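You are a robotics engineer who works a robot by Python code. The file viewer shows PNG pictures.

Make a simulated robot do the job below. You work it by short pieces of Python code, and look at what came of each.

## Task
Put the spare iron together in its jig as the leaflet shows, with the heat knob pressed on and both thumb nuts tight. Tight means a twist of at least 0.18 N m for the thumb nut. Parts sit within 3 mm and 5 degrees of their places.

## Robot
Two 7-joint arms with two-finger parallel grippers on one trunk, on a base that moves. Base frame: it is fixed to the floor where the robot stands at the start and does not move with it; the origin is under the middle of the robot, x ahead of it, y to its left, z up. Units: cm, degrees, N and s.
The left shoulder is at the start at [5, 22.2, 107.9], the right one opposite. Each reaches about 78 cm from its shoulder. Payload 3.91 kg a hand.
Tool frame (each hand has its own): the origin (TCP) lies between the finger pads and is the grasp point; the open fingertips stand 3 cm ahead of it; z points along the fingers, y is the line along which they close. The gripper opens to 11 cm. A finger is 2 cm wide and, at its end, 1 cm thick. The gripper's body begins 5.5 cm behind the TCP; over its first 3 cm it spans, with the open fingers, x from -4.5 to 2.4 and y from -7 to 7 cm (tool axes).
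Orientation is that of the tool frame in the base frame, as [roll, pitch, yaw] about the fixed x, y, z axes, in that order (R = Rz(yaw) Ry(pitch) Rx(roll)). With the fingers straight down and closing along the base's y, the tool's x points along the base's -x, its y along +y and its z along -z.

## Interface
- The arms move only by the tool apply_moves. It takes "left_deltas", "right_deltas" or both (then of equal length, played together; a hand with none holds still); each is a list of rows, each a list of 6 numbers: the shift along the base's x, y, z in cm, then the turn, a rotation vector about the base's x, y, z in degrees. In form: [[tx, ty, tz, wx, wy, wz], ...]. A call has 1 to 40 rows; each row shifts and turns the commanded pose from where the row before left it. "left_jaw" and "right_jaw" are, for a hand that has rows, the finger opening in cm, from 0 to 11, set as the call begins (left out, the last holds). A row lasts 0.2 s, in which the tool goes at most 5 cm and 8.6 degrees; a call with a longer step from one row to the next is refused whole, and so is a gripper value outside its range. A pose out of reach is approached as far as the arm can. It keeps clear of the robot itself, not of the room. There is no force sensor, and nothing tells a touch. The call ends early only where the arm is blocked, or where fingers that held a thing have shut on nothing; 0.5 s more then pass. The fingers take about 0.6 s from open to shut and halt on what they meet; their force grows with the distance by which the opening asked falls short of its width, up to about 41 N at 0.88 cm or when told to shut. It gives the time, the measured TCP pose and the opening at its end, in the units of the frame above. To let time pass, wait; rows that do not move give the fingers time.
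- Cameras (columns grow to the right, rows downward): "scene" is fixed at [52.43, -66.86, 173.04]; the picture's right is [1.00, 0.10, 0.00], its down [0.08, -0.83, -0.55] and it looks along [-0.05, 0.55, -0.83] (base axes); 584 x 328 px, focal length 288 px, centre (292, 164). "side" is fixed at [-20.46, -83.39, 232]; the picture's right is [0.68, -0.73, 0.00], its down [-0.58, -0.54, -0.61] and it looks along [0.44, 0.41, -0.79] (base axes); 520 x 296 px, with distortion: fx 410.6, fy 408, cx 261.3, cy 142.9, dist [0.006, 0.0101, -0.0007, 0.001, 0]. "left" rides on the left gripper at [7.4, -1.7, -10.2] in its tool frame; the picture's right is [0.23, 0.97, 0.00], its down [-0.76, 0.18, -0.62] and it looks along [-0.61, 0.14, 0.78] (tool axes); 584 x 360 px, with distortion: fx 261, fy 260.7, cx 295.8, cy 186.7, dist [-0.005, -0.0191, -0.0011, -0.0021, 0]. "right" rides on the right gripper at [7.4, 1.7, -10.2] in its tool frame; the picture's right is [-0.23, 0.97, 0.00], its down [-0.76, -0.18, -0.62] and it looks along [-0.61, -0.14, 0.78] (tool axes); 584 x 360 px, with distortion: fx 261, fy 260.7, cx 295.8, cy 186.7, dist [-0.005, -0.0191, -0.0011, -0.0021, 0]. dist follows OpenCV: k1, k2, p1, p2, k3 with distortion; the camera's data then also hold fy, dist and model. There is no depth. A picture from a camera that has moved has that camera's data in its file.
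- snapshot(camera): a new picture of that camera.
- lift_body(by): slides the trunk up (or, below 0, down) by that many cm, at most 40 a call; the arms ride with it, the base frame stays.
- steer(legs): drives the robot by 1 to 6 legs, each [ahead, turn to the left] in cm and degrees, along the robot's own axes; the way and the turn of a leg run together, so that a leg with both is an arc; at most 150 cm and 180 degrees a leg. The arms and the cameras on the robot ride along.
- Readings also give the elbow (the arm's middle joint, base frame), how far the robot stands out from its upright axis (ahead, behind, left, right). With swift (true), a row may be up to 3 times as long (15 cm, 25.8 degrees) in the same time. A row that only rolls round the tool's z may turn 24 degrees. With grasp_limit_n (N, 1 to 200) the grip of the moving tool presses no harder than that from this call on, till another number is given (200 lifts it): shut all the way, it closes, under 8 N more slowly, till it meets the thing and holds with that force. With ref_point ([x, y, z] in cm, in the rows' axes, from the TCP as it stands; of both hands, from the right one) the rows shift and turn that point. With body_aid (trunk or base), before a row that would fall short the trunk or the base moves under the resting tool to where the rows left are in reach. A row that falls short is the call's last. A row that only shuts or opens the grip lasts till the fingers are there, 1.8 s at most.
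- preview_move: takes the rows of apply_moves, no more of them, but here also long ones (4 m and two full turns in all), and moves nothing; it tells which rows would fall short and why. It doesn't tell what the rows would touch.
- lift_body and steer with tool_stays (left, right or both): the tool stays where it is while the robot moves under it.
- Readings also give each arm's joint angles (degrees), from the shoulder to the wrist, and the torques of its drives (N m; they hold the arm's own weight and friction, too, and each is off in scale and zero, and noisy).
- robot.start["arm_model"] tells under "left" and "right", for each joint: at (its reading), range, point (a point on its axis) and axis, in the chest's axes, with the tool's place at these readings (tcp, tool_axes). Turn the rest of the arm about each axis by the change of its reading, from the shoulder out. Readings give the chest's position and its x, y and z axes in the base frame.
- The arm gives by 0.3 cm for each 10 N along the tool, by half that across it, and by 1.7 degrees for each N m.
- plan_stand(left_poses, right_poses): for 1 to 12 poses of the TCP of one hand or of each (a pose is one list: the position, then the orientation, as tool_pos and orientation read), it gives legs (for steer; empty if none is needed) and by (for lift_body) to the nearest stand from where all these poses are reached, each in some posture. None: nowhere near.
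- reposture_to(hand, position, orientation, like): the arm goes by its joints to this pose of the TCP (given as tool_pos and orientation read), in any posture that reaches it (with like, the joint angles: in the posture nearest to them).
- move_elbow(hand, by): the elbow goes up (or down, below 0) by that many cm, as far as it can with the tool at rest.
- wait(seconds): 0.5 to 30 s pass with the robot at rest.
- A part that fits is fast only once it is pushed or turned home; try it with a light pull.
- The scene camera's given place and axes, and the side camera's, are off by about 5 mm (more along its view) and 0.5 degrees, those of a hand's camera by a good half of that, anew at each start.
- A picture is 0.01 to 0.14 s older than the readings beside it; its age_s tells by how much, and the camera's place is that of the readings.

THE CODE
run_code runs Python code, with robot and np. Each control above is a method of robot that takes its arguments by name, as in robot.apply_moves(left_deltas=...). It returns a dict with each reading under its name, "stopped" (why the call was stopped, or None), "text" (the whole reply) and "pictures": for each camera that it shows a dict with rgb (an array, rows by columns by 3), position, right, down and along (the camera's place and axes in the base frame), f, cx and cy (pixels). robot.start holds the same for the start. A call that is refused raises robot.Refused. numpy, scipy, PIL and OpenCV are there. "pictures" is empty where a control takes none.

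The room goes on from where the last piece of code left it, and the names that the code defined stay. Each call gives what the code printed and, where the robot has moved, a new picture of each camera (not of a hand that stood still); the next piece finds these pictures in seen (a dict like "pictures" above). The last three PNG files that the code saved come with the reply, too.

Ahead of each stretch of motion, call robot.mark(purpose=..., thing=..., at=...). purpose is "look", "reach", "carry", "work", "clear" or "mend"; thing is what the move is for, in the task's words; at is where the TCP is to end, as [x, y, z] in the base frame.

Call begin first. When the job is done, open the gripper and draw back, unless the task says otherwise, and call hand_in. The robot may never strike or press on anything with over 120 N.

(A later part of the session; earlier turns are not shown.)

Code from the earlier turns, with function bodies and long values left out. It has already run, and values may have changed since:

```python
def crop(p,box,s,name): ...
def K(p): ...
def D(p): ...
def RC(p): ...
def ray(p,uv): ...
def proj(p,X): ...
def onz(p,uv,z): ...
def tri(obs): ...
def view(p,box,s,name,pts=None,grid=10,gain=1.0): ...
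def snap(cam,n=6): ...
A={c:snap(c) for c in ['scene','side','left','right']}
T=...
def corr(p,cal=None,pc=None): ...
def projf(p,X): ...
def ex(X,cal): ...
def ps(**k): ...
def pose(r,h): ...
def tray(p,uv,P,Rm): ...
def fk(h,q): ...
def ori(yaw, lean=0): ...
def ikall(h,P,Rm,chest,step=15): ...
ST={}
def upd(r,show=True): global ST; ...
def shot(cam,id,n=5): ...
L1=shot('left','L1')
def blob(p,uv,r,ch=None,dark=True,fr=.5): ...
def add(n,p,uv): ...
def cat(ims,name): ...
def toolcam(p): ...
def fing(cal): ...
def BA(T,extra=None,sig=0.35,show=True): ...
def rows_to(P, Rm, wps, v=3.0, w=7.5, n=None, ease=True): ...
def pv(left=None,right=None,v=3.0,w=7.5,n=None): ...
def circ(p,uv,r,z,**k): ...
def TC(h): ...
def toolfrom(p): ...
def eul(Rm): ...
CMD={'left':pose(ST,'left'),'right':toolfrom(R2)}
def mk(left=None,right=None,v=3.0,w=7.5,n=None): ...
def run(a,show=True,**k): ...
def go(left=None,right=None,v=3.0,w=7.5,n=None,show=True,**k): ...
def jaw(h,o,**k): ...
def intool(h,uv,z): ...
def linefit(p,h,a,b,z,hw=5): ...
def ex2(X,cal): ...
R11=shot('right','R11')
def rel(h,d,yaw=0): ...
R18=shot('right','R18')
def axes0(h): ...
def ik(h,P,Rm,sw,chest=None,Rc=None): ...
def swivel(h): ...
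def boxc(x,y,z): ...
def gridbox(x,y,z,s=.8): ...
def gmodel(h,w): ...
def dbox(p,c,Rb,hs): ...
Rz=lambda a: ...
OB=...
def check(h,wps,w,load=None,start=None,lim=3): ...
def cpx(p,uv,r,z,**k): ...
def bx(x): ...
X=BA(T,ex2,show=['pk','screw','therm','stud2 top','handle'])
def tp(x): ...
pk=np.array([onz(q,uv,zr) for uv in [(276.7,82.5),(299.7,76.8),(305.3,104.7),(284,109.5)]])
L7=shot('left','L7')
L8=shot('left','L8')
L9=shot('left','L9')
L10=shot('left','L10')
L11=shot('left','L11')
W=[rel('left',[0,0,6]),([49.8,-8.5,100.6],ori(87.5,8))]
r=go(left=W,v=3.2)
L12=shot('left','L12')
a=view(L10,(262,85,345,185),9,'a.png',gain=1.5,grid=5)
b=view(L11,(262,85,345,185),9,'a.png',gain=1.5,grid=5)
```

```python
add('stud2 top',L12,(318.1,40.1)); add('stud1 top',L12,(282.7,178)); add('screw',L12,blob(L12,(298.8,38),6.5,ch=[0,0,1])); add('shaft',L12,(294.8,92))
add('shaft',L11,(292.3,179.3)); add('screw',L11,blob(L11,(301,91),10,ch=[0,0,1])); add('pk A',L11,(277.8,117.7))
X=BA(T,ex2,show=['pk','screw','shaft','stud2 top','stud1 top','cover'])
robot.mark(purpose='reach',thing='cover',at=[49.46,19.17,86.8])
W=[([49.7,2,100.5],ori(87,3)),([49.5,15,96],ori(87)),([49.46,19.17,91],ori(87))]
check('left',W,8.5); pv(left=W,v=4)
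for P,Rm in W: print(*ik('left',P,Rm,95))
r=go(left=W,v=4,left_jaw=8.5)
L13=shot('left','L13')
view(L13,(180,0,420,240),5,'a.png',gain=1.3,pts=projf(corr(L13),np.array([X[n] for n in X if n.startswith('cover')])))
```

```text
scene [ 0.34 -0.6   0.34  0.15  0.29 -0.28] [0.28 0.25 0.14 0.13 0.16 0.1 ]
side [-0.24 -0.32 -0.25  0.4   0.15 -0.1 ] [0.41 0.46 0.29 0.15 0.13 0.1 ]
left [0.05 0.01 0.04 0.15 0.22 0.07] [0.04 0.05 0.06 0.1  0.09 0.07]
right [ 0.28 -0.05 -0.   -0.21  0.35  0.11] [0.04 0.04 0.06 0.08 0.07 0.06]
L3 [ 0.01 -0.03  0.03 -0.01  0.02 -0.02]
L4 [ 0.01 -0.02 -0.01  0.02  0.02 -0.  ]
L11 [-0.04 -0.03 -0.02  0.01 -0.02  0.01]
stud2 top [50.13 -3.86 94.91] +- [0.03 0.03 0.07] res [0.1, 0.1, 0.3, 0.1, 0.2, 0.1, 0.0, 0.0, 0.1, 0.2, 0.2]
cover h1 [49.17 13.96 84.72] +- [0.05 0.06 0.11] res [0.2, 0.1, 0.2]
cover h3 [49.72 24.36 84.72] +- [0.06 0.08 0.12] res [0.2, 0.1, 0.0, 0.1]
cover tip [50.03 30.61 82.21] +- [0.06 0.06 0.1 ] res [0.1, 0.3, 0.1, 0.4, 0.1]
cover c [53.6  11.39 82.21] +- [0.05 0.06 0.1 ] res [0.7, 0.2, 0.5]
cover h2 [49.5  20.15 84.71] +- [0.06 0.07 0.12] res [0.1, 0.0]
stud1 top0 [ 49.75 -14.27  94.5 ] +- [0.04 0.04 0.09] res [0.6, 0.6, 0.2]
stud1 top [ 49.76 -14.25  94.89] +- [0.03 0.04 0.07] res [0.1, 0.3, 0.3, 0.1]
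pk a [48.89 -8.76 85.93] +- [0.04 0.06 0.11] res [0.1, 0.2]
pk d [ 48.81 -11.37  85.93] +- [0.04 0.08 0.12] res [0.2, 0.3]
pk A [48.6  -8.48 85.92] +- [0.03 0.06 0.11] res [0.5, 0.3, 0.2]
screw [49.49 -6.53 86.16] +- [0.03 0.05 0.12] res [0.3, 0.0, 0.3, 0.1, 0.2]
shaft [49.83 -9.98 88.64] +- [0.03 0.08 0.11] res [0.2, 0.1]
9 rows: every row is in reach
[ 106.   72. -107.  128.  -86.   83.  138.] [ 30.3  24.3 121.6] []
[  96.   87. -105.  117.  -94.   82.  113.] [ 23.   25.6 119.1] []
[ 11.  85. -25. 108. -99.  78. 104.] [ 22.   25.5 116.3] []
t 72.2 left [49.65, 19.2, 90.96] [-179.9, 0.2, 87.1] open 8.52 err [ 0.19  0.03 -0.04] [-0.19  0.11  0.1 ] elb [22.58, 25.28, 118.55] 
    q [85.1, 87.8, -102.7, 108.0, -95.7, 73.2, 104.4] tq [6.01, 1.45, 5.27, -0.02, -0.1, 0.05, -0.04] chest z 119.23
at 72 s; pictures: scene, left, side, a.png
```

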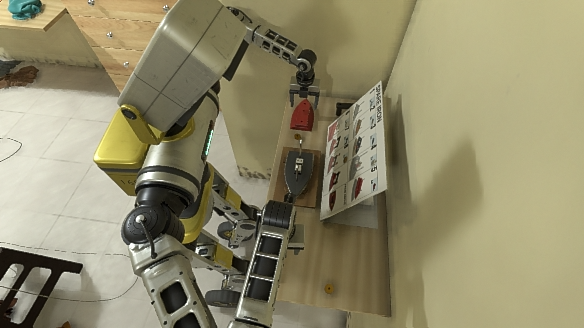

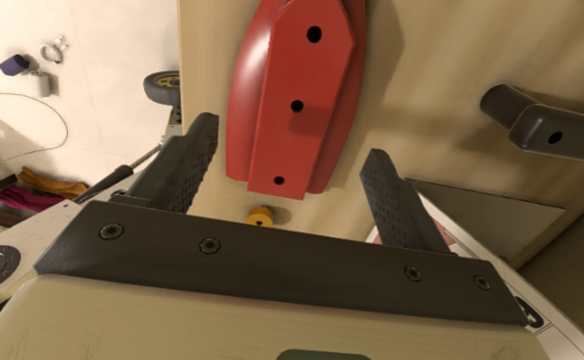

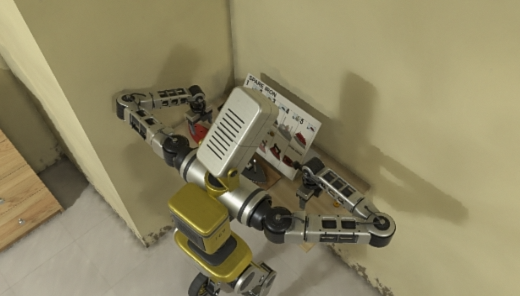

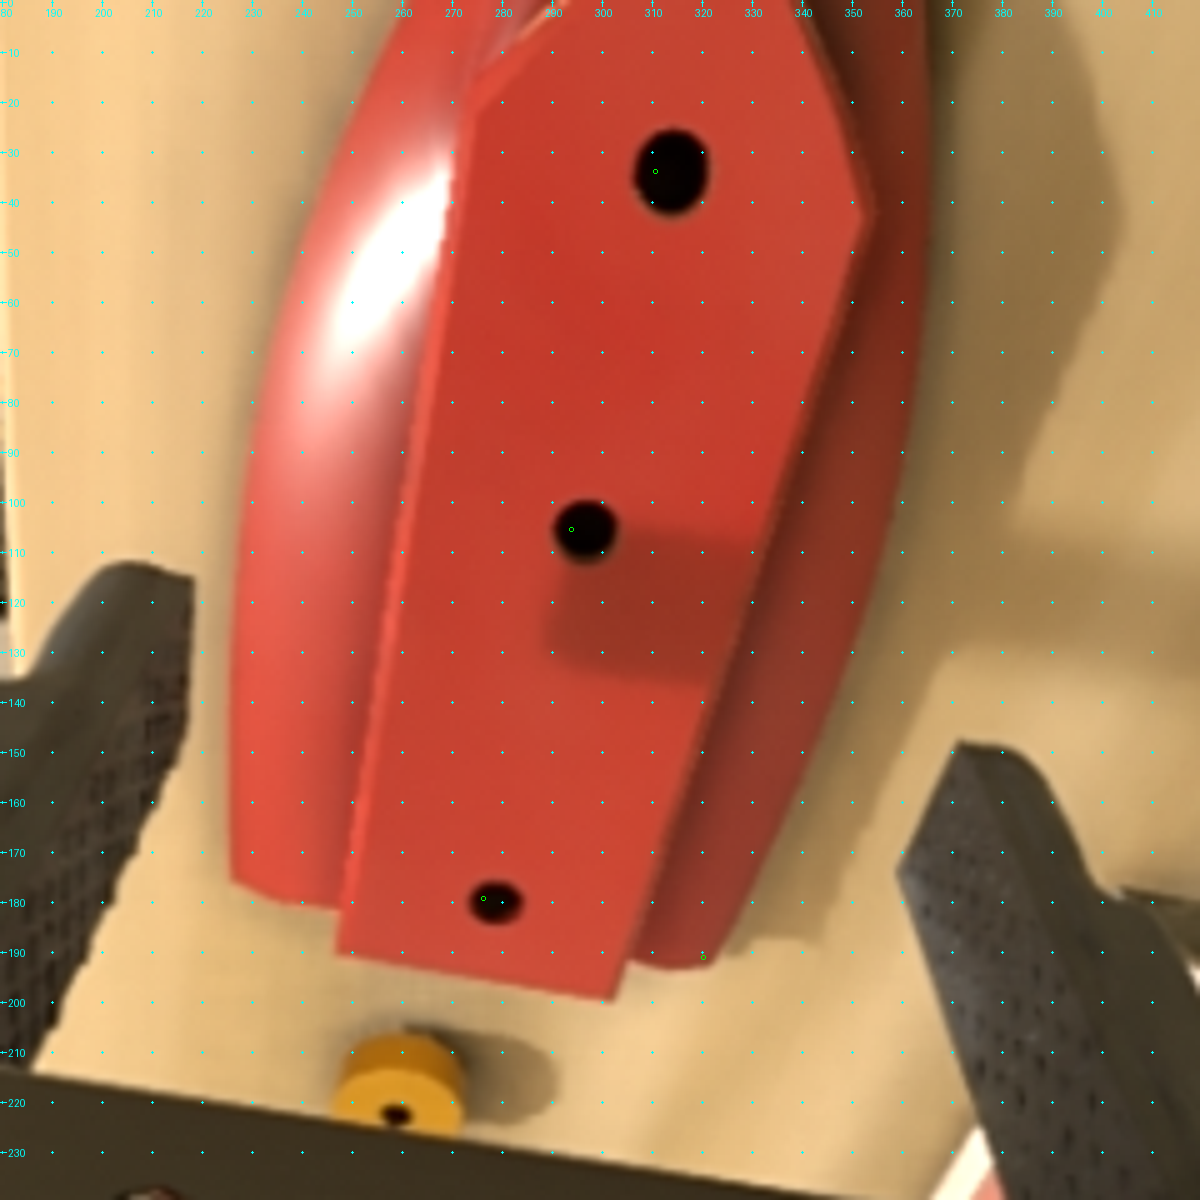

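```python
q=corr(R11); zr=X['rim a'][2]
tp_=onz(q,(297,186.2),zr); rr_=onz(q,(285,145),zr)
print(zr,X['plate h1'][2])
pts=np.r_[projf(q,np.array([tp_-[0,0,d] for d in (0,.8,1.0,1.2)])),projf(q,np.array([rr_-[0,0,d] for d in (0,.8,1.0,1.2)]))]; print(pts.round(1))
a=view(R11,(255,125,325,200),12,'a.png',gain=2.5,grid=5,pts=pts)
b=view(R18,(255,125,325,200),12,'a.png',gain=2.5,grid=5); cat([a,b],'a.png')
g=R11['rgb'].mean(2); print(np.c_[np.arange(170,192),g[170:192,297]].round(0).T); print(np.c_[np.arange(130,150),g[130:150,285]].round(0).T)
view(A['left'],(10,100,100,180),12,'b.png',grid=0).rotate(180).save('b.png')
view(L12,(470,205,550,285),12,'c.png',grid=0).rotate(125).save('c.png')
```

```text
83.66847302870485 82.55724971131033
[[297.  186.2]
 [296.8 178.1]
 [296.8 176.1]
 [296.8 174.2]
 [285.  145. ]
 [285.3 137.6]
 [285.4 135.9]
 [285.5 134.2]]
[[170. 171. 172. 173. 174. 175. 176. 177. 178. 179. 180. 181. 182. 183.
  184. 185. 186. 187. 188. 189. 190. 191.]
 [ 36.  33.  31.  29.  28.  27.  17.   6.   6.   6.   7.   8.  10.  10.
   10.   9.  27.  62.  79.  80.  76.  73.]]
[[130. 131. 132. 133. 134. 135. 136. 137. 138. 139. 140. 141. 142. 143.
  144. 145. 146. 147. 148. 149.]
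 [ 25.  24.  21.  18.  18.  16.  14.  13.  13.  15.  16.  18.  19.  19.
   21.  36.  63.  71.  71.  72.]]
at 72 s; pictures: a.png, b.png, c.png
```

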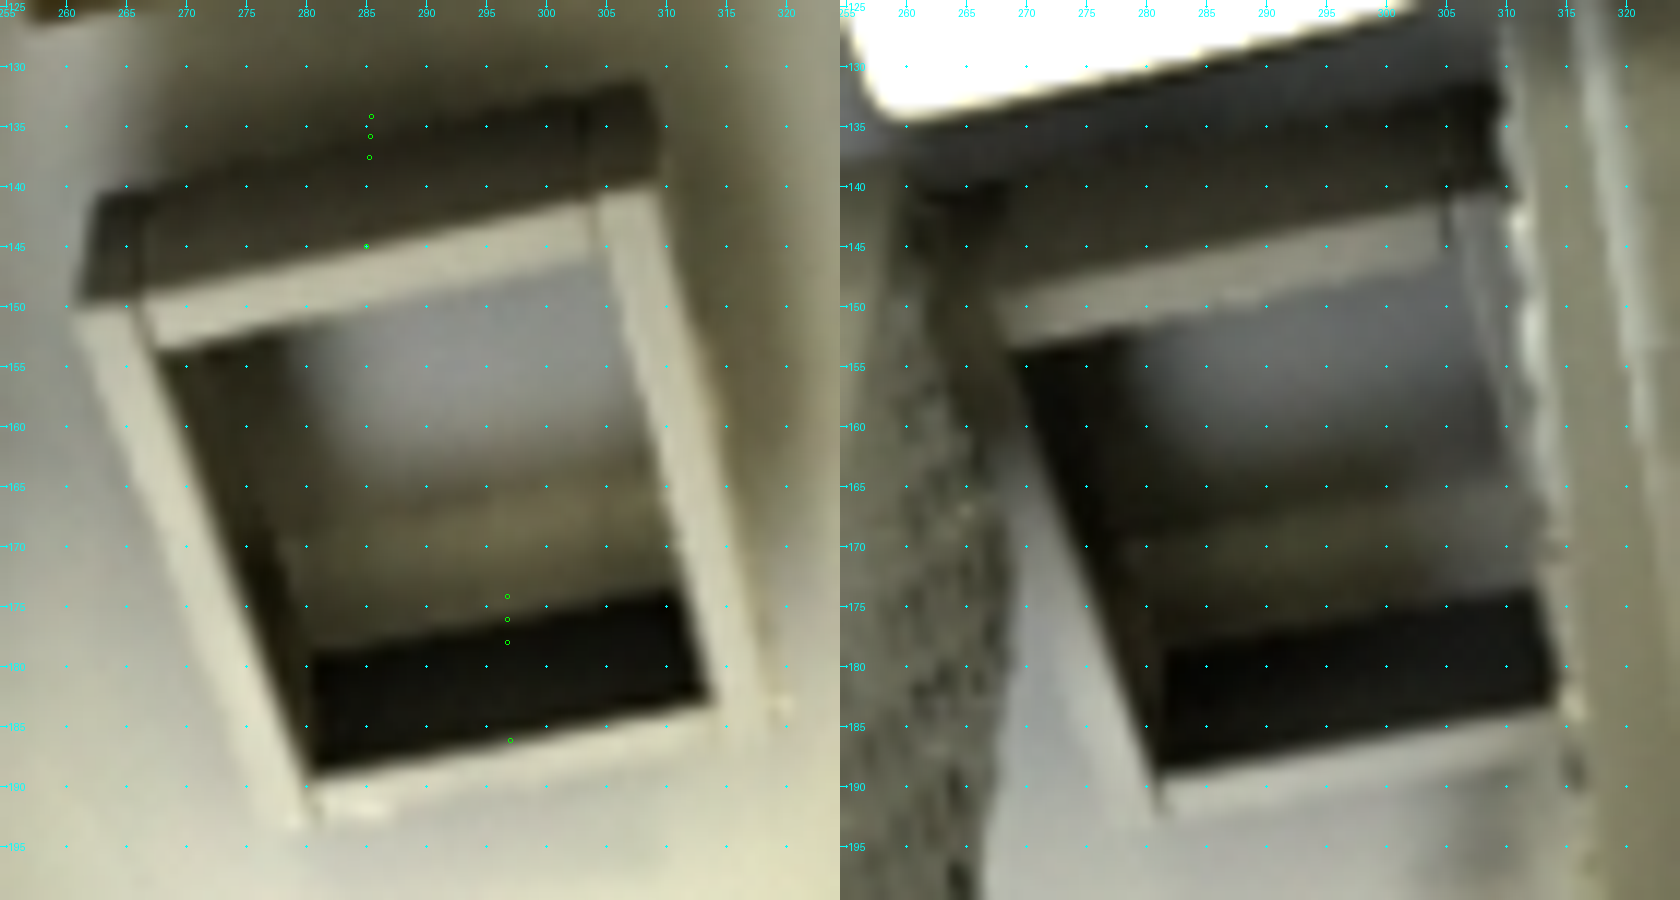

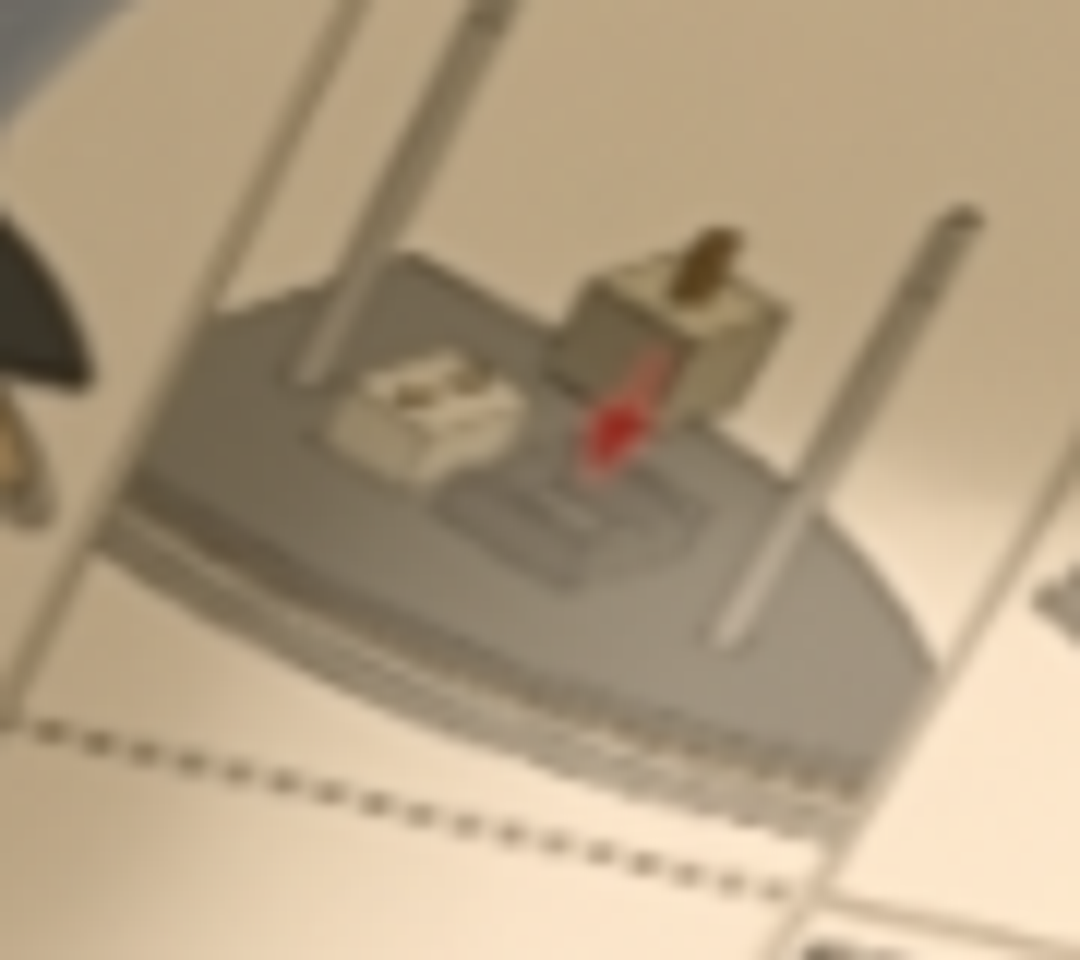

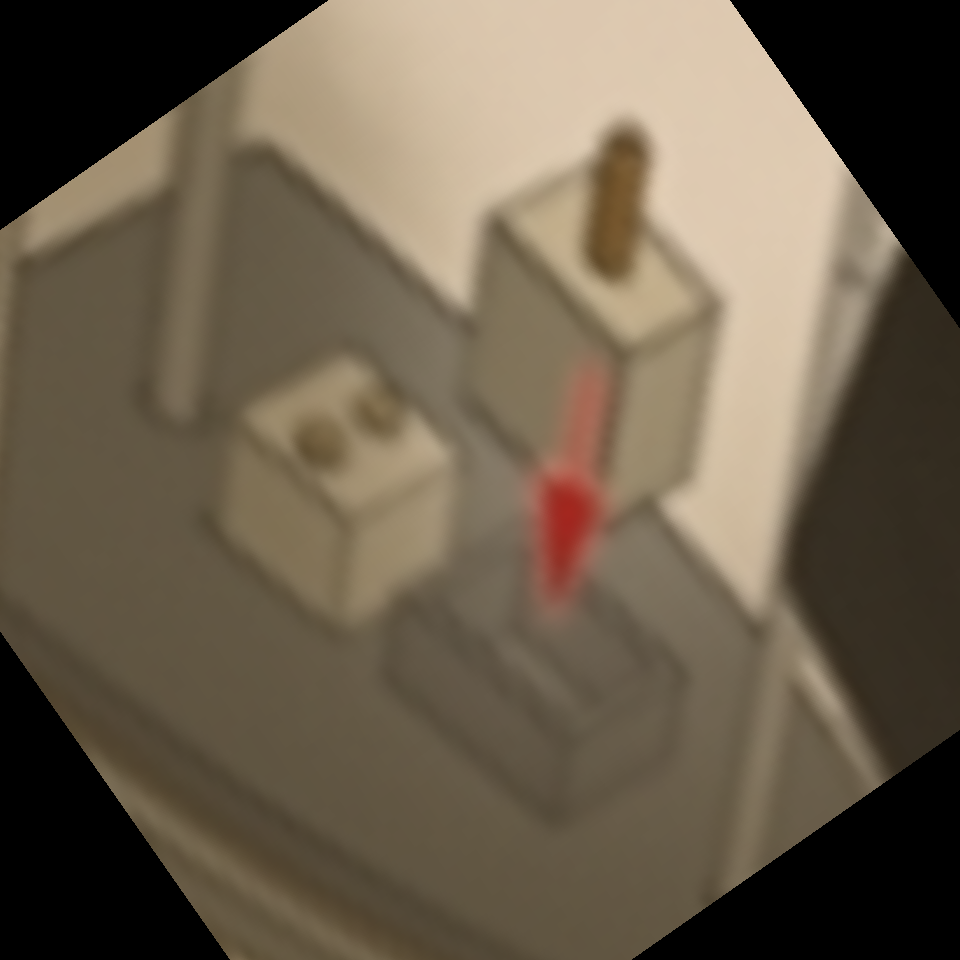

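```python
for n,uv,r_ in [('cover h3',(314,34),14),('cover h2',(296.6,106),11),('cover h1',(278.7,180),9)]:
    add(n,L13,cpx(L13,uv,r_,84.7,ch=[1,0,0])); print(cpx.d)
add('nutL',L13,blob(L13,(258.8,222.4),4.5,ch=[1,0,0]))
X=BA(T,ex2,show=['cover','nutL'])
q=corr(L13); d=X['cover h3']-X['cover h1']; yawc=np.degrees(np.arctan2(d[1],d[0])); print(yawc,np.linalg.norm(d)); zc=X['cover h1'][2]
f=lambda q,uv,z:(Rz(-yawc)@(onz(q,uv,z)-X['cover h1'])).round(2)
print('top',[f(q,uv,zc) for uv in [(274.5,22),(249.5,190.5),(301,200),(351.5,43)]])
print('outer',[f(q,uv,zc-.15) for uv in [(272.5,20),(246.5,190),(303,199.5),(355,42)]])
print('skirt',[f(q,uv,82.2) for uv in [(229,100),(226,175),(357,110),(323,192)]])
cR=corr(A['right']); e=X['cover h1']+Rz(yawc)@np.array([4,2.3,0])
pts=projf(cR,np.array([e-[0,0,d] for d in (0,.5,1,1.5)]))
a=view(A['right'],(455,80,535,140),10,'a.png',gain=2,grid=5,pts=pts)
e=X['cover h1']+Rz(yawc)@np.array([-2,2.3,0]); pts=projf(corr(A['scene']),np.array([e-[0,0,d] for d in (0,.5,1,1.5)]))
b=view(A['scene'],(285,105,320,135),20,'a.png',gain=2.5,grid=5,pts=pts); cat([a,b],'a.png')
view(L1,(120,0,215,55),12,'b.png',gain=1.5,grid=0).rotate(180).save('b.png')
view(R18,(465,0,584,125),8,'c.png',gain=1.5,grid=0).rotate(70,expand=True).save('c.png')
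```

```text
0.8249050086935774
0.8264066732995012
0.8031007166047787
scene [ 0.31 -0.6   0.33  0.16  0.31 -0.26] [0.28 0.25 0.14 0.13 0.15 0.1 ]
side [-0.26 -0.31 -0.24  0.41  0.16 -0.07] [0.41 0.46 0.29 0.15 0.13 0.09]
left [0.04 0.01 0.04 0.14 0.2  0.09] [0.04 0.05 0.05 0.1  0.08 0.07]
right [ 0.28 -0.04 -0.01 -0.21  0.34  0.14] [0.04 0.04 0.06 0.08 0.07 0.06]
L3 [ 0.   -0.03  0.02 -0.01  0.01 -0.03]
L4 [ 0.01 -0.01 -0.02  0.02  0.01 -0.  ]
L11 [-0.02 -0.03 -0.02  0.01 -0.02  0.01]
nutL [48.08  7.27 83.47] +- [0.05 0.06 0.1 ] res [0.3, 0.2, 0.0]
cover h1 [49.21 13.95 84.74] +- [0.04 0.04 0.09] res [0.2, 0.0, 0.2, 0.1]
cover h3 [49.76 24.38 84.73] +- [0.05 0.05 0.1 ] res [0.2, 0.2, 0.1, 0.1, 0.1]
cover tip [50.08 30.61 82.23] +- [0.05 0.06 0.1 ] res [0.1, 0.3, 0.1, 0.4, 0.1]
cover c [53.63 11.39 82.23] +- [0.05 0.05 0.1 ] res [0.7, 0.2, 0.5]
cover h2 [49.55 20.16 84.73] +- [0.04 0.04 0.09] res [0.1, 0.1, 0.1]
86.96667837731785 10.442862726428082
top [array([10.52,  2.23,  0.  ]), array([-1.61,  2.12,  0.  ]), array([-1.67, -2.26,  0.  ]), array([10.52, -2.19,  0.  ])]
outer [array([10.57,  2.36, -0.15]), array([-1.74,  2.37, -0.15]), array([-1.7 , -2.44, -0.15]), array([10.59, -2.41, -0.15])]
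skirt [array([ 4.56,  4.73, -2.54]), array([-2.44,  4.49, -2.54]), array([ 6.01, -4.8 , -2.54]), array([-2.38, -4.65, -2.54])]
at 72 s; pictures: a.png, b.png, c.png
```

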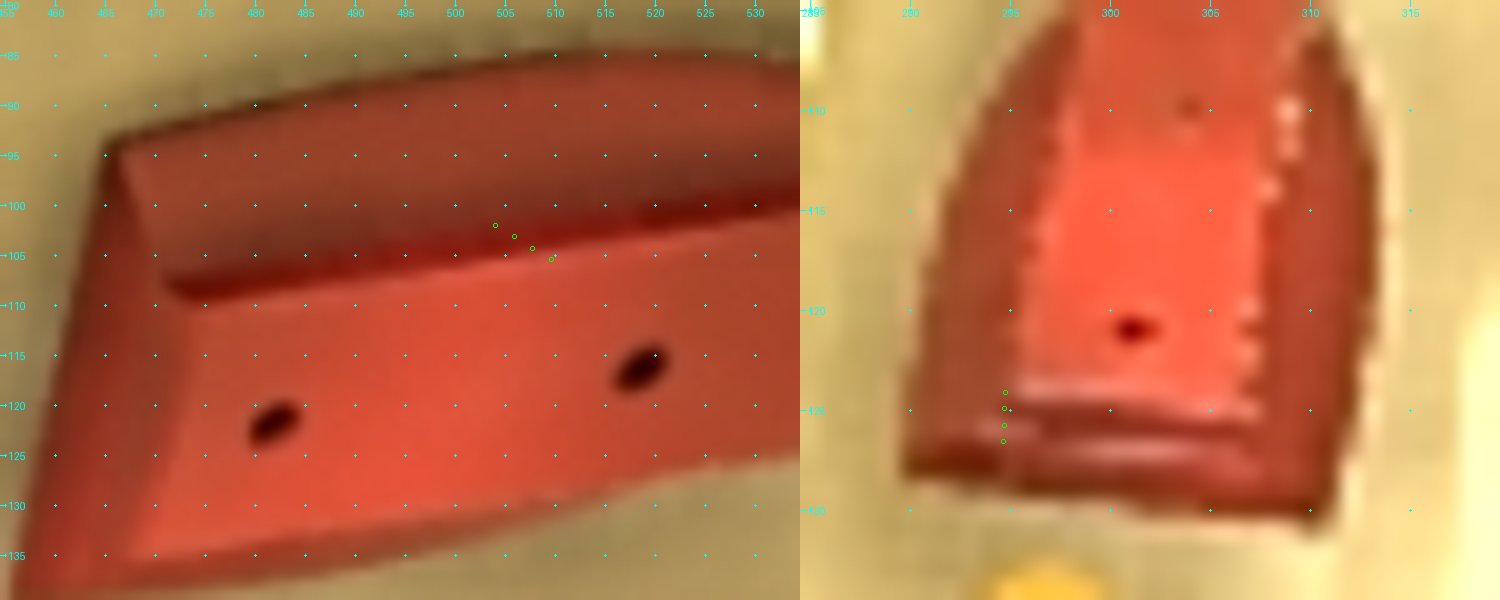

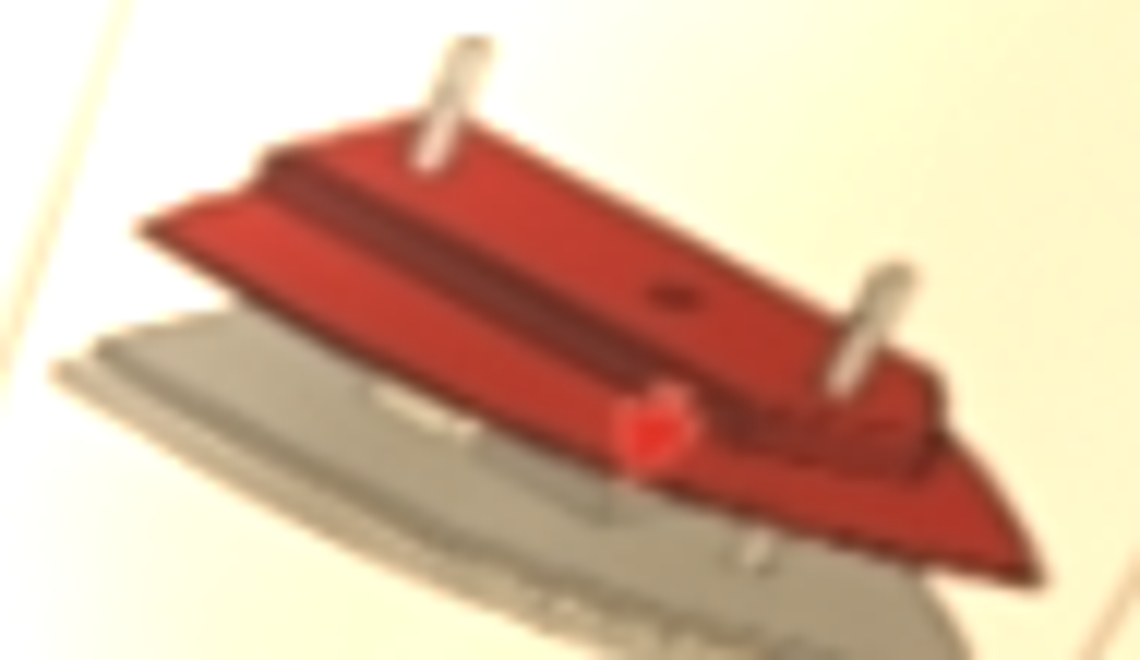

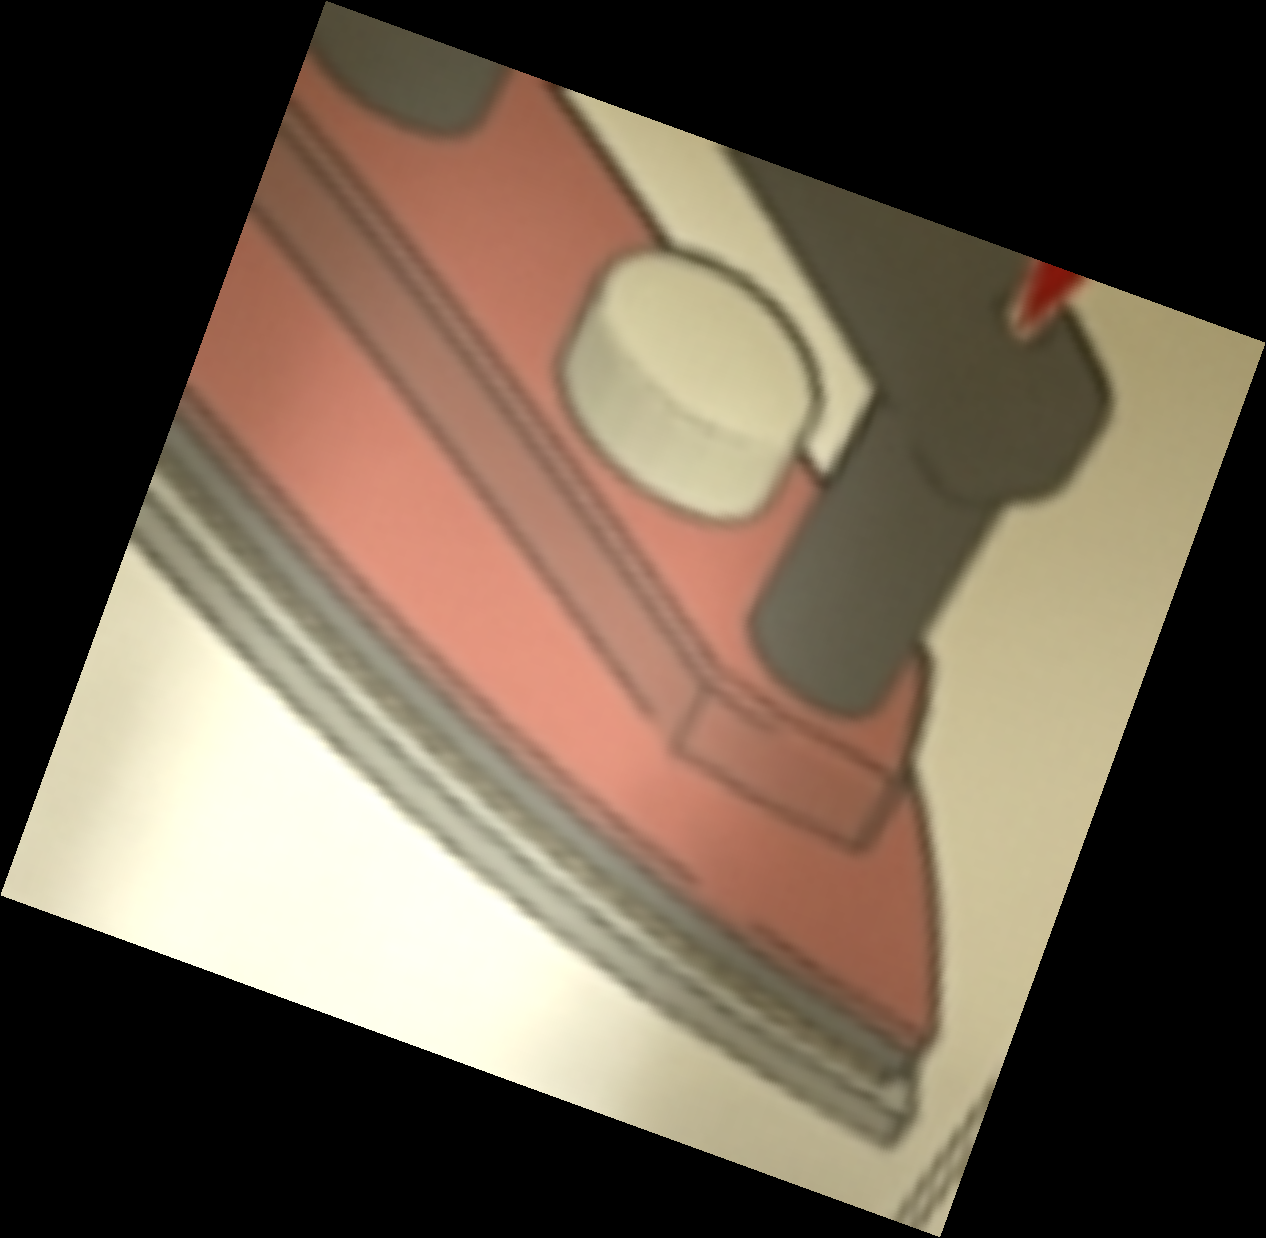

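```python
CMD['left']=toolfrom(L13); print(CMD['left'][0],eul(CMD['left'][1]))
r=go(left=[([49.49,19.24,86.73],ori(86.97))],v=1.8,left_jaw=7.5)
L14=shot('left','L14')
r=jaw('left',0,grasp_limit_n=200)
L15=shot('left','L15')
pts=projf(corr(L14),np.array([X[n] for n in X if n.startswith('cover')]))
a=view(L14,(200,10,410,240),4,'a.png',gain=1.3,pts=pts); b=view(L15,(200,10,410,240),4,'a.png',gain=1.3,pts=pts); cat([a,b],'a.png')
```

```text
[49.58650118 19.09218516 91.18649628] [179.93   0.23  87.02]
t 73.3 left [49.37, 19.34, 86.56] [-179.9, -0.4, 87.1] open 7.49 err [-0.12  0.1  -0.17] [0.4  0.08 0.13] elb [23.97, 25.61, 117.7] 
    q [79.7, 84.9, -105.6, 104.8, -98.4, 65.5, 105.3] tq [6.19, 2.33, 4.91, -0.03, -0.15, 0.01, -0.09] chest z 119.23
t 74.3 left [49.37, 19.34, 86.56] [-179.8, -0.4, 87.1] open 4.68 err [-0.12  0.1  -0.17] [0.41 0.18 0.13] elb [23.97, 25.61, 117.7] 
    q [79.7, 84.8, -105.6, 104.7, -98.3, 65.6, 105.3] tq [6.66, 1.69, 5.14, -0.04, -0.17, 0.14, -0.01] chest z 119.23
at 74 s; pictures: scene, left, side, a.png
```

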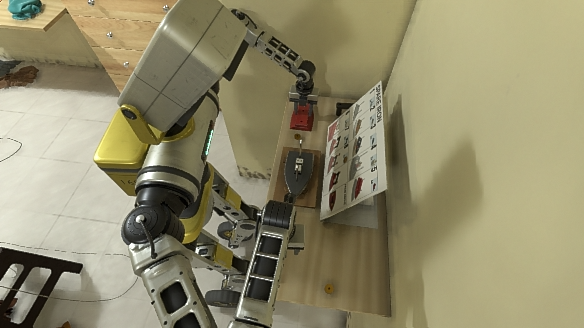

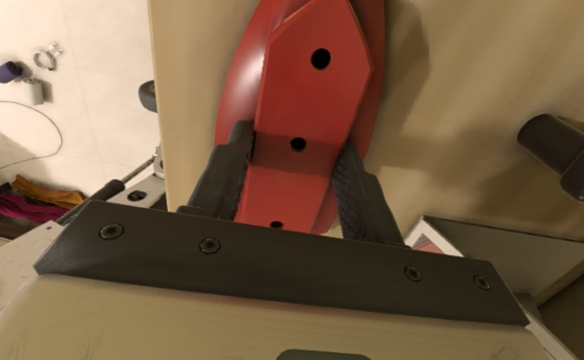

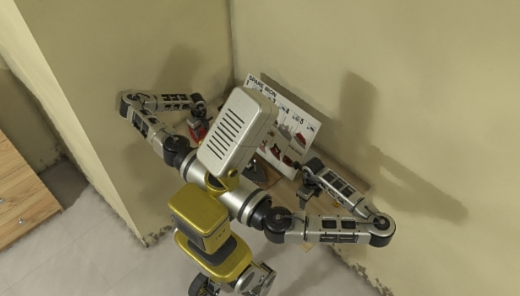

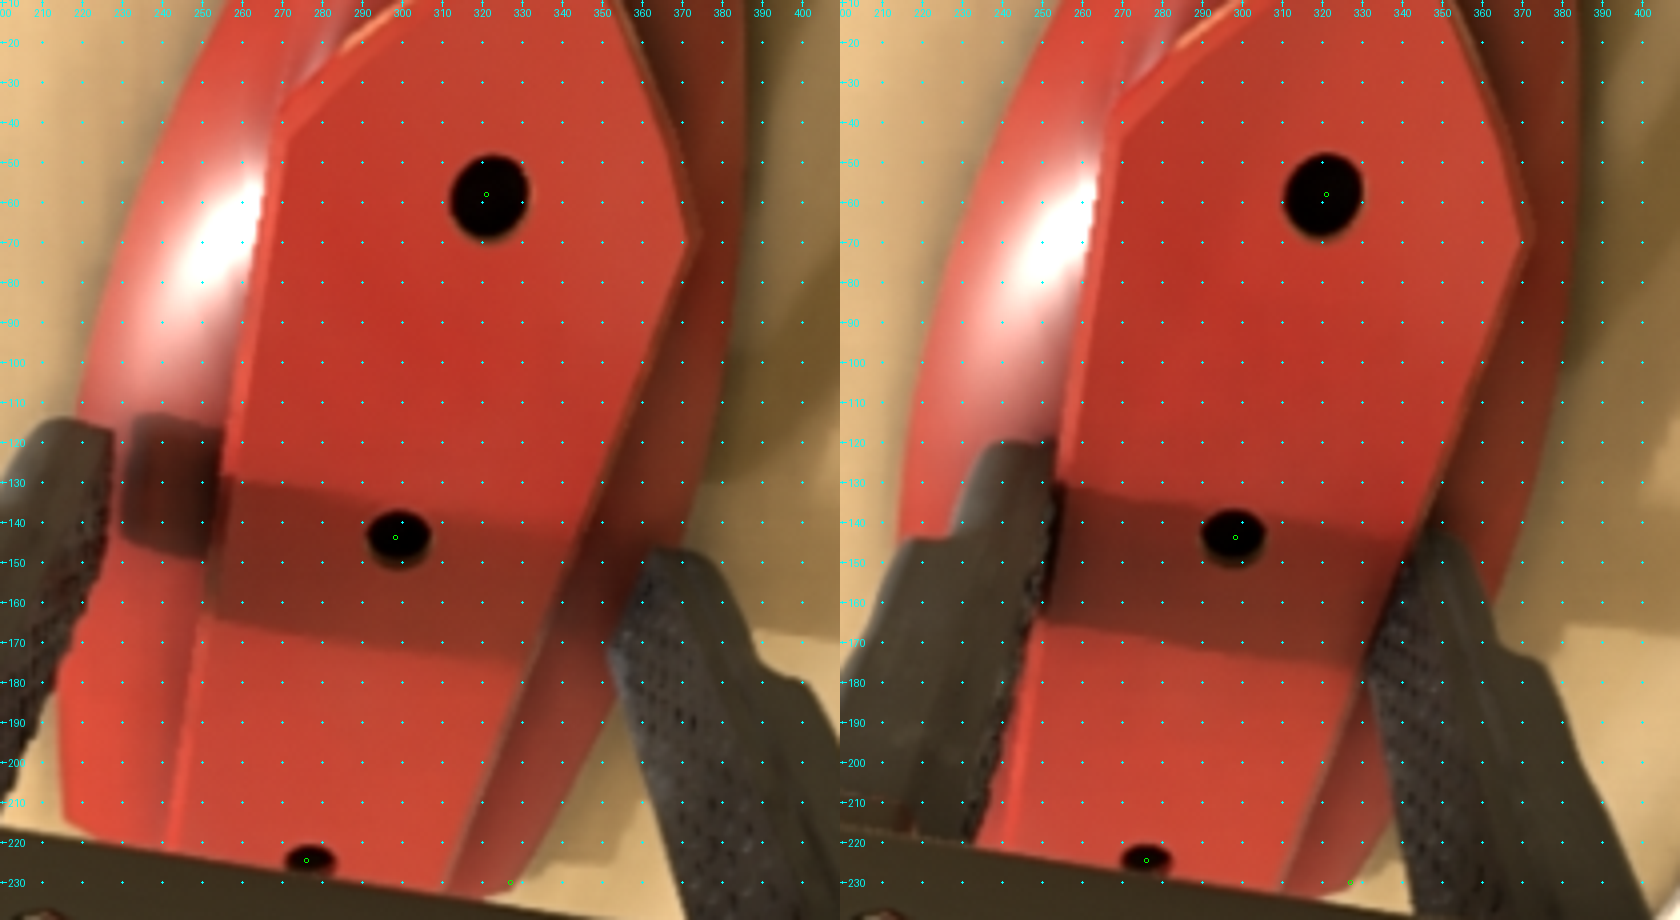

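```python
add('cover h3',L14,cpx(L14,(322,59),17,84.73,ch=[1,0,0])); add('cover h2',L14,cpx(L14,(299,144.5),13,84.73,ch=[1,-.7,-.3])); add('cover h1',L14,(277,225))
robot.mark(purpose='carry',thing='cover',at=[49.94,-9.15,89.7])
OB.pop('cover')
W=[([49.5,19,91],ori(87)),([49.5,15,97.5],ori(55)),([49.6,9,101.7],ori(15)),([49.9,-8.6,101.7],ori(-85)),([49.94,-9.15,100.3],ori(-92.05))]
load=gridbox((-7.8,11.4),(-4.8,4.8),(2,4.7),1.5)
check('left',W,4.8,load=load); pv(left=W,v=3,w=8)
r=go(left=W,v=3,w=8)
L16=shot('left','L16')
pts=projf(corr(L16),np.array([X['stud1 top'],X['stud2 top']]))
a=view(L15,(200,10,410,240),4,'a.png',gain=1.3); b=view(L16,(200,10,410,240),4,'a.png',gain=1.3,pts=pts); cat([a,b],'a.png')
view(L16,(300,38,340,78),18,'b.png',gain=1.8,pts=pts,grid=5)
```

```text
('fing', 'table') 2.08 [49.5 19.2 87.1]
('load', 'wallL') 2.01 [49.5 19.2 87.1]
('load', 'table') 0.38 [49.5 19.2 87.1]
('load', 'stud2') 0.91 [ 49.9  -9.2 100.3]
('load', 'stud1') 0.71 [ 49.9  -9.2 100.3]
25 rows: every row is in reach
t 79.7 left [49.67, -9.13, 100.15] [-180.0, -0.5, -92.5] open 4.68 err [-0.27  0.02 -0.15] [-0.5   0.02 -0.45] elb [40.78, 18.45, 120.18] 
    q [93.2, 49.9, -93.1, 129.3, -88.6, 87.8, -16.8] tq [9.95, -0.24, 4.95, -0.7, -0.1, 0.06, -0.02] chest z 118.97
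at 80 s; pictures: scene, left, side, a.png, b.png
```

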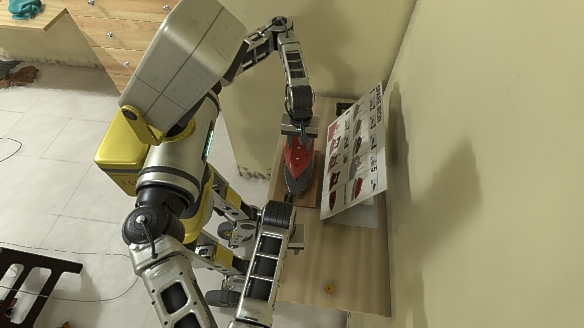

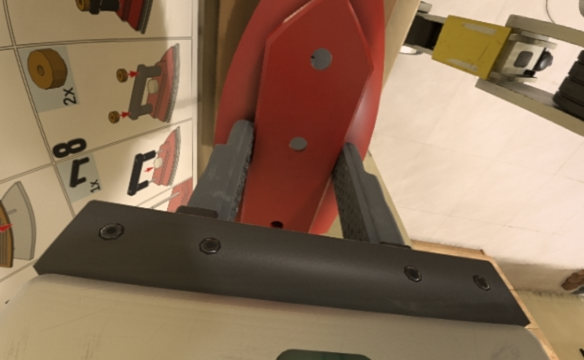

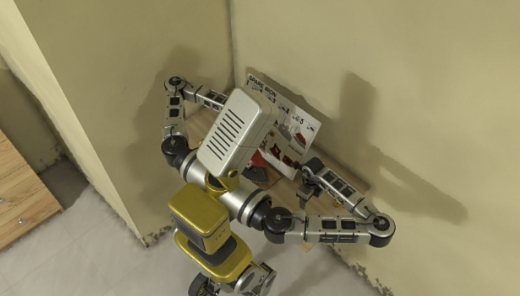

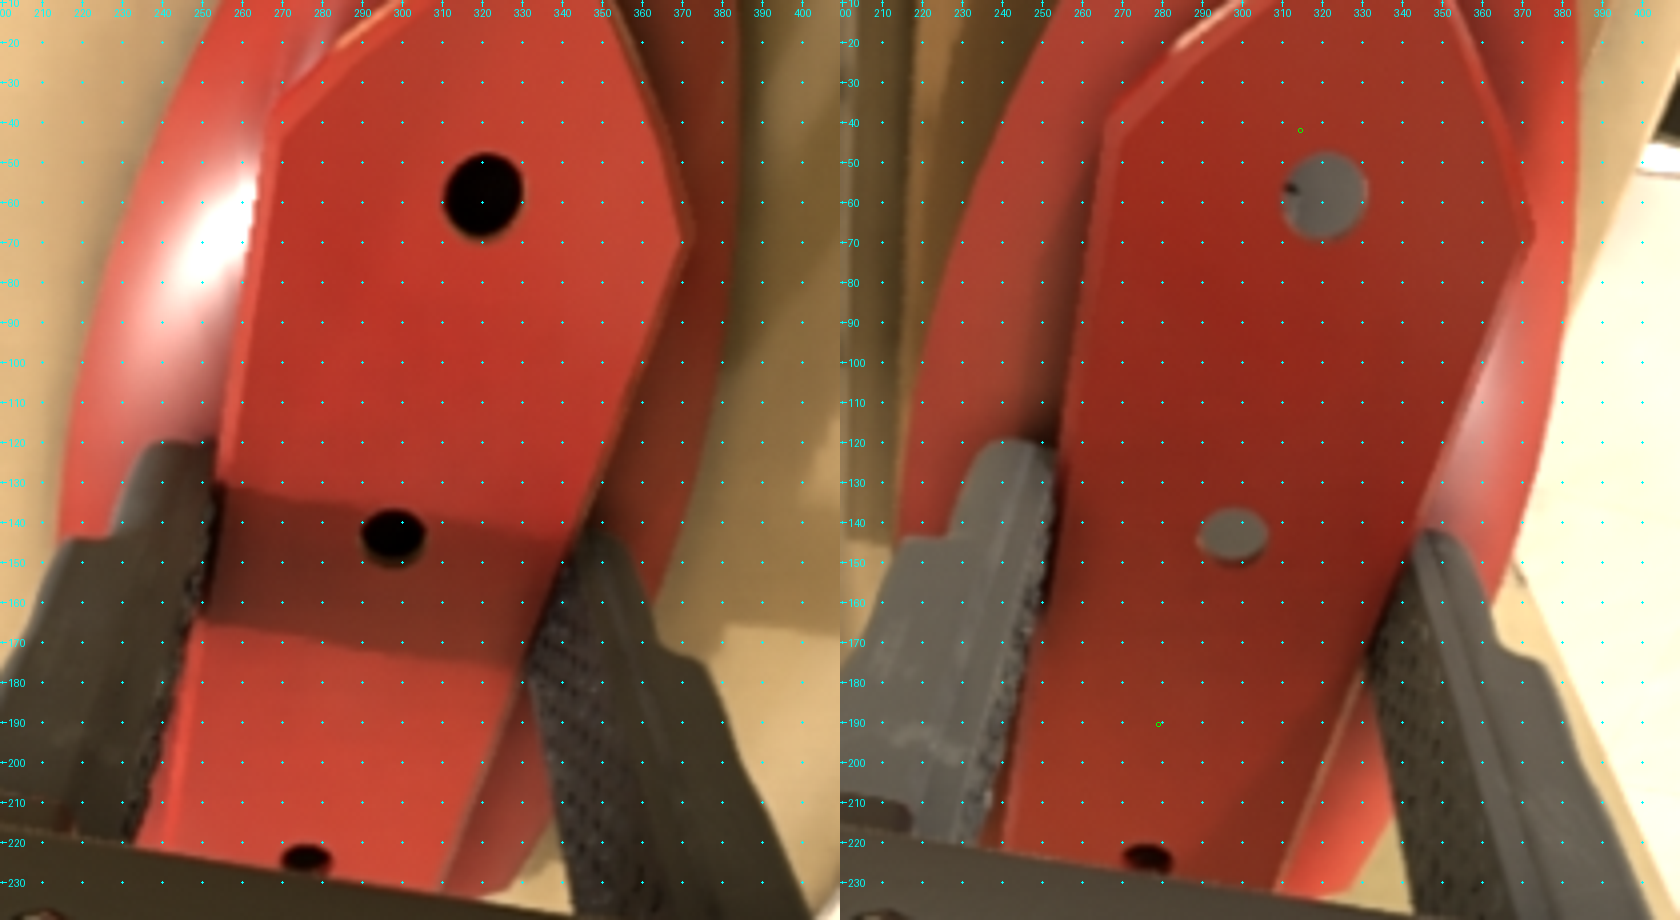

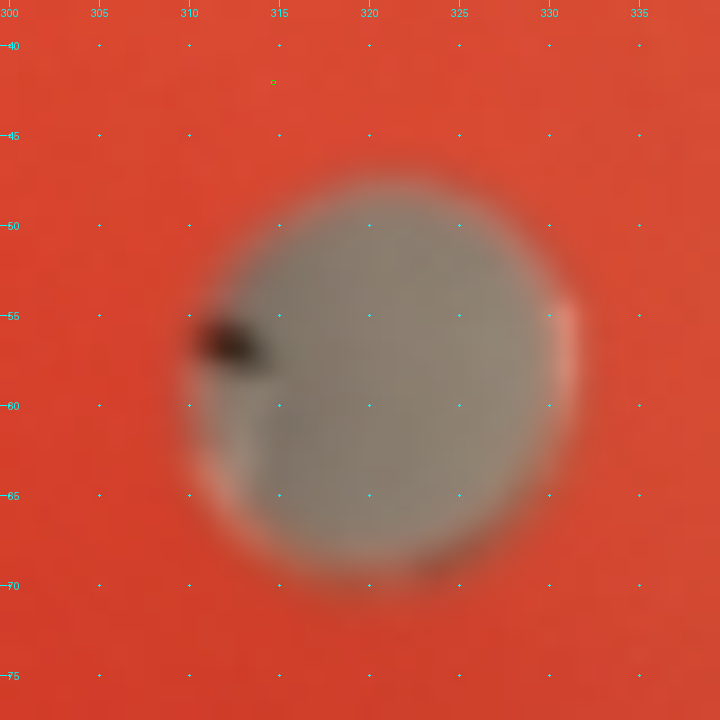

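```python
X=BA(T,ex2,show=['cover h'])
P14,R14_=toolfrom(L14); hs=[R14_.T@(X[n]-P14) for n in('cover h3','cover h2','cover h1')]; print(np.round(hs,2))
HF=intool('left',(320.2,58.9),hs[0][2]); HM=intool('left',(297.6,144.3),hs[1][2]); HR=intool('left',(276.2,224.9),hs[2][2]); print(HF,HM,HR)
Pa,Ra=toolfrom(L16); Pb,Rb=pose(ST,'left'); P_=(Pa+Pb)/2; print(Pa,Pb,eul(Ra))
e1=X['stud1 top']-(P_+Ra@HF); e2=X['stud2 top']-(P_+Ra@HR); print(e1,e2)
dy=np.degrees((e1[0]-e2[0])/10.4); e=(e1+e2)/2; print(dy)
r=go(left=[rel('left',[e[0],e[1],e[2]+.75],dy)],v=1.2)
L17=shot('left','L17')
pts=projf(corr(L17),np.array([X['stud1 top'],X['stud2 top']])); ax=projf(TC('left'),np.array([HF+[0,0,dz] for dz in (0,.4,.8,1.2)])); print(pts,ax)
view(L17,(300,38,340,78),18,'b.png',gain=1.8,pts=ax,grid=5)
```

```text
scene [ 0.29 -0.6   0.33  0.16  0.32 -0.25] [0.28 0.25 0.14 0.13 0.15 0.1 ]
side [-0.27 -0.31 -0.23  0.41  0.16 -0.06] [0.42 0.46 0.29 0.15 0.13 0.09]
left [0.03 0.01 0.03 0.13 0.19 0.1 ] [0.04 0.05 0.05 0.09 0.08 0.07]
right [ 0.28 -0.04 -0.01 -0.21  0.34  0.15] [0.04 0.04 0.06 0.08 0.07 0.06]
L3 [-0.   -0.03  0.02 -0.01  0.01 -0.03]
L4 [ 0.   -0.01 -0.02  0.02  0.01 -0.  ]
L11 [-0.02 -0.03 -0.02  0.01 -0.01  0.01]
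cover h1 [49.22 13.94 84.75] +- [0.04 0.04 0.08] res [0.2, 0.1, 0.3, 0.1, 0.1]
cover h3 [49.77 24.37 84.75] +- [0.04 0.04 0.09] res [0.2, 0.2, 0.1, 0.1, 0.1, 0.1]
cover h2 [49.56 20.15 84.75] +- [0.04 0.04 0.09] res [0.2, 0.1, 0.0, 0.1]
[[ 5.04  0.05  1.93]
 [ 0.81  0.06  1.9 ]
 [-5.4   0.04  1.86]]
[ 5.03367865 -0.0300153   1.92632295] [ 0.81312441 -0.02140535  1.90032505] [-5.39838724 -0.00597334  1.86268954]
[ 49.91834977  -9.14302049 100.31194792] [ 49.67  -9.13 100.15] [-179.94   -0.28  -92.48]
[ 0.15503417 -0.08094305 -3.42877556] [ 0.10245158 -0.11010762 -3.42725698]
0.2896885089063145
t 80.9 left [49.88, -9.09, 97.45] [180.0, -0.4, -92.4] open 4.68 err [-0.19  0.16 -0.17] [-0.4   0.01 -0.64] elb [40.92, 18.24, 118.67] 
    q [89.8, 49.5, -95.3, 129.0, -93.5, 85.4, -16.3] tq [10.04, -0.16, 4.96, -0.54, -0.07, 0.04, -0.04] chest z 118.97
[[319.08804716  53.38035349]
 [277.14990824 215.85812002]] [[320.2         58.9       ]
 [319.48994785  56.75426242]
 [318.81770484  54.72382619]
 [318.18033451  52.7996788 ]]
at 81 s; pictures: scene, left, side, b.png
```

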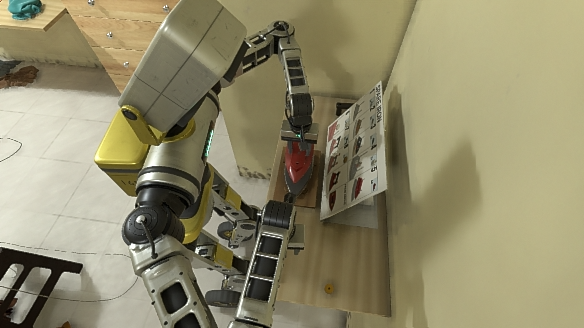

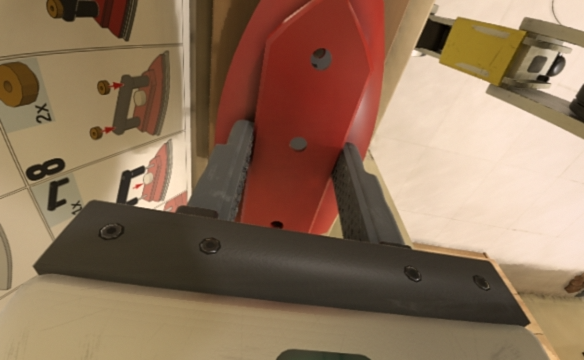

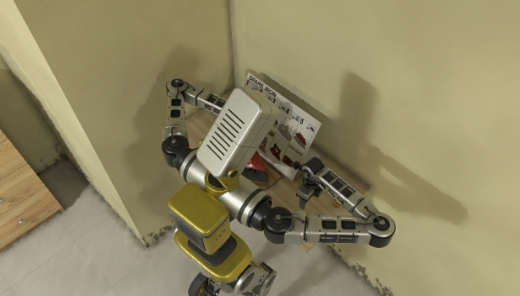

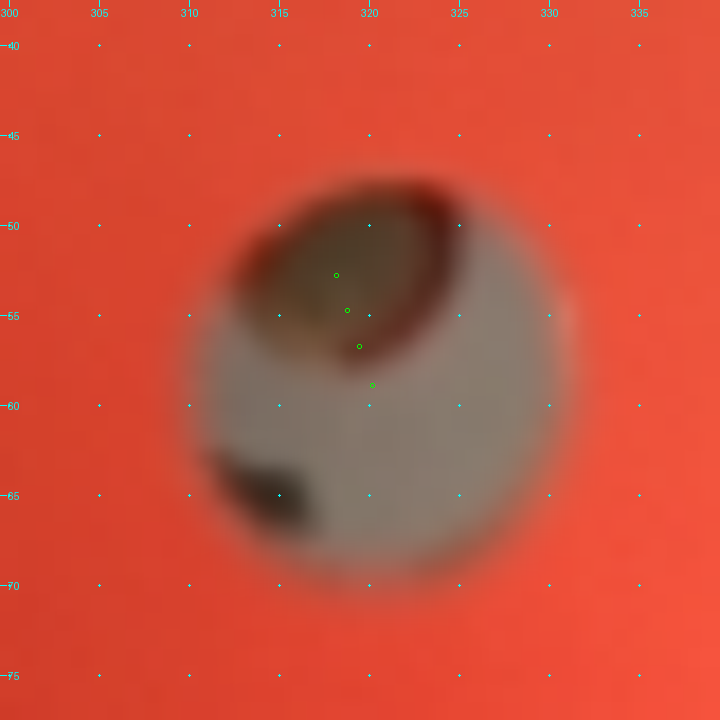

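```python
Pa,Ra=toolfrom(L17); s1=intool('left',(318,51.3),HF[2]+.72); e1=Ra@np.r_[(s1-HF)[:2],0]; print(e1,eul(Ra))
dd=Ra@(HR-HF); cur=np.degrees(np.arctan2(dd[1],dd[0])); ds=X['stud2 top']-X['stud1 top']; dy=np.degrees(np.arctan2(ds[1],ds[0]))-cur; print(cur,dy)
ex_=e1[0]-np.radians(dy)*5.03
r=go(left=[rel('left',[ex_,e1[1],-.1],dy),rel('left',[ex_,e1[1],-1.15],dy)],v=.35)
L18=shot('left','L18')
a=view(L17,(200,10,410,240),4,'a.png',gain=1.3); b=view(L18,(200,10,410,240),4,'a.png',gain=1.3); cat([a,b],'a.png')
ax=projf(TC('left'),np.array([H+[0,0,dz] for dz in (0,-.4) for H in (HF,HR)]))
a=view(L18,(300,38,340,78),18,'b.png',gain=1.5,pts=ax,grid=5); b=view(L18,(256,205,296,245),18,'b.png',gain=1.5,pts=ax,grid=5); cat([a,b],'b.png')
```

```text
[ 0.07898176 -0.14357555  0.00098411] [-180.     -0.4   -92.26]
87.8734676673106 0.06470113209475414
t 82.3 left [50.06, -9.31, 96.4] [180.0, -0.3, -91.8] open 4.68 err [-0.08  0.08 -0.07] [-0.3   0.01 -0.1 ] elb [41.08, 18.34, 118.42] 
    q [88.3, 48.9, -96.2, 128.3, -95.4, 84.4, -15.7] tq [10.2, 0.51, 5.24, 0.06, 0.0, 0.08, -0.09] chest z 118.97
at 82 s; pictures: scene, left, side, a.png, b.png
```

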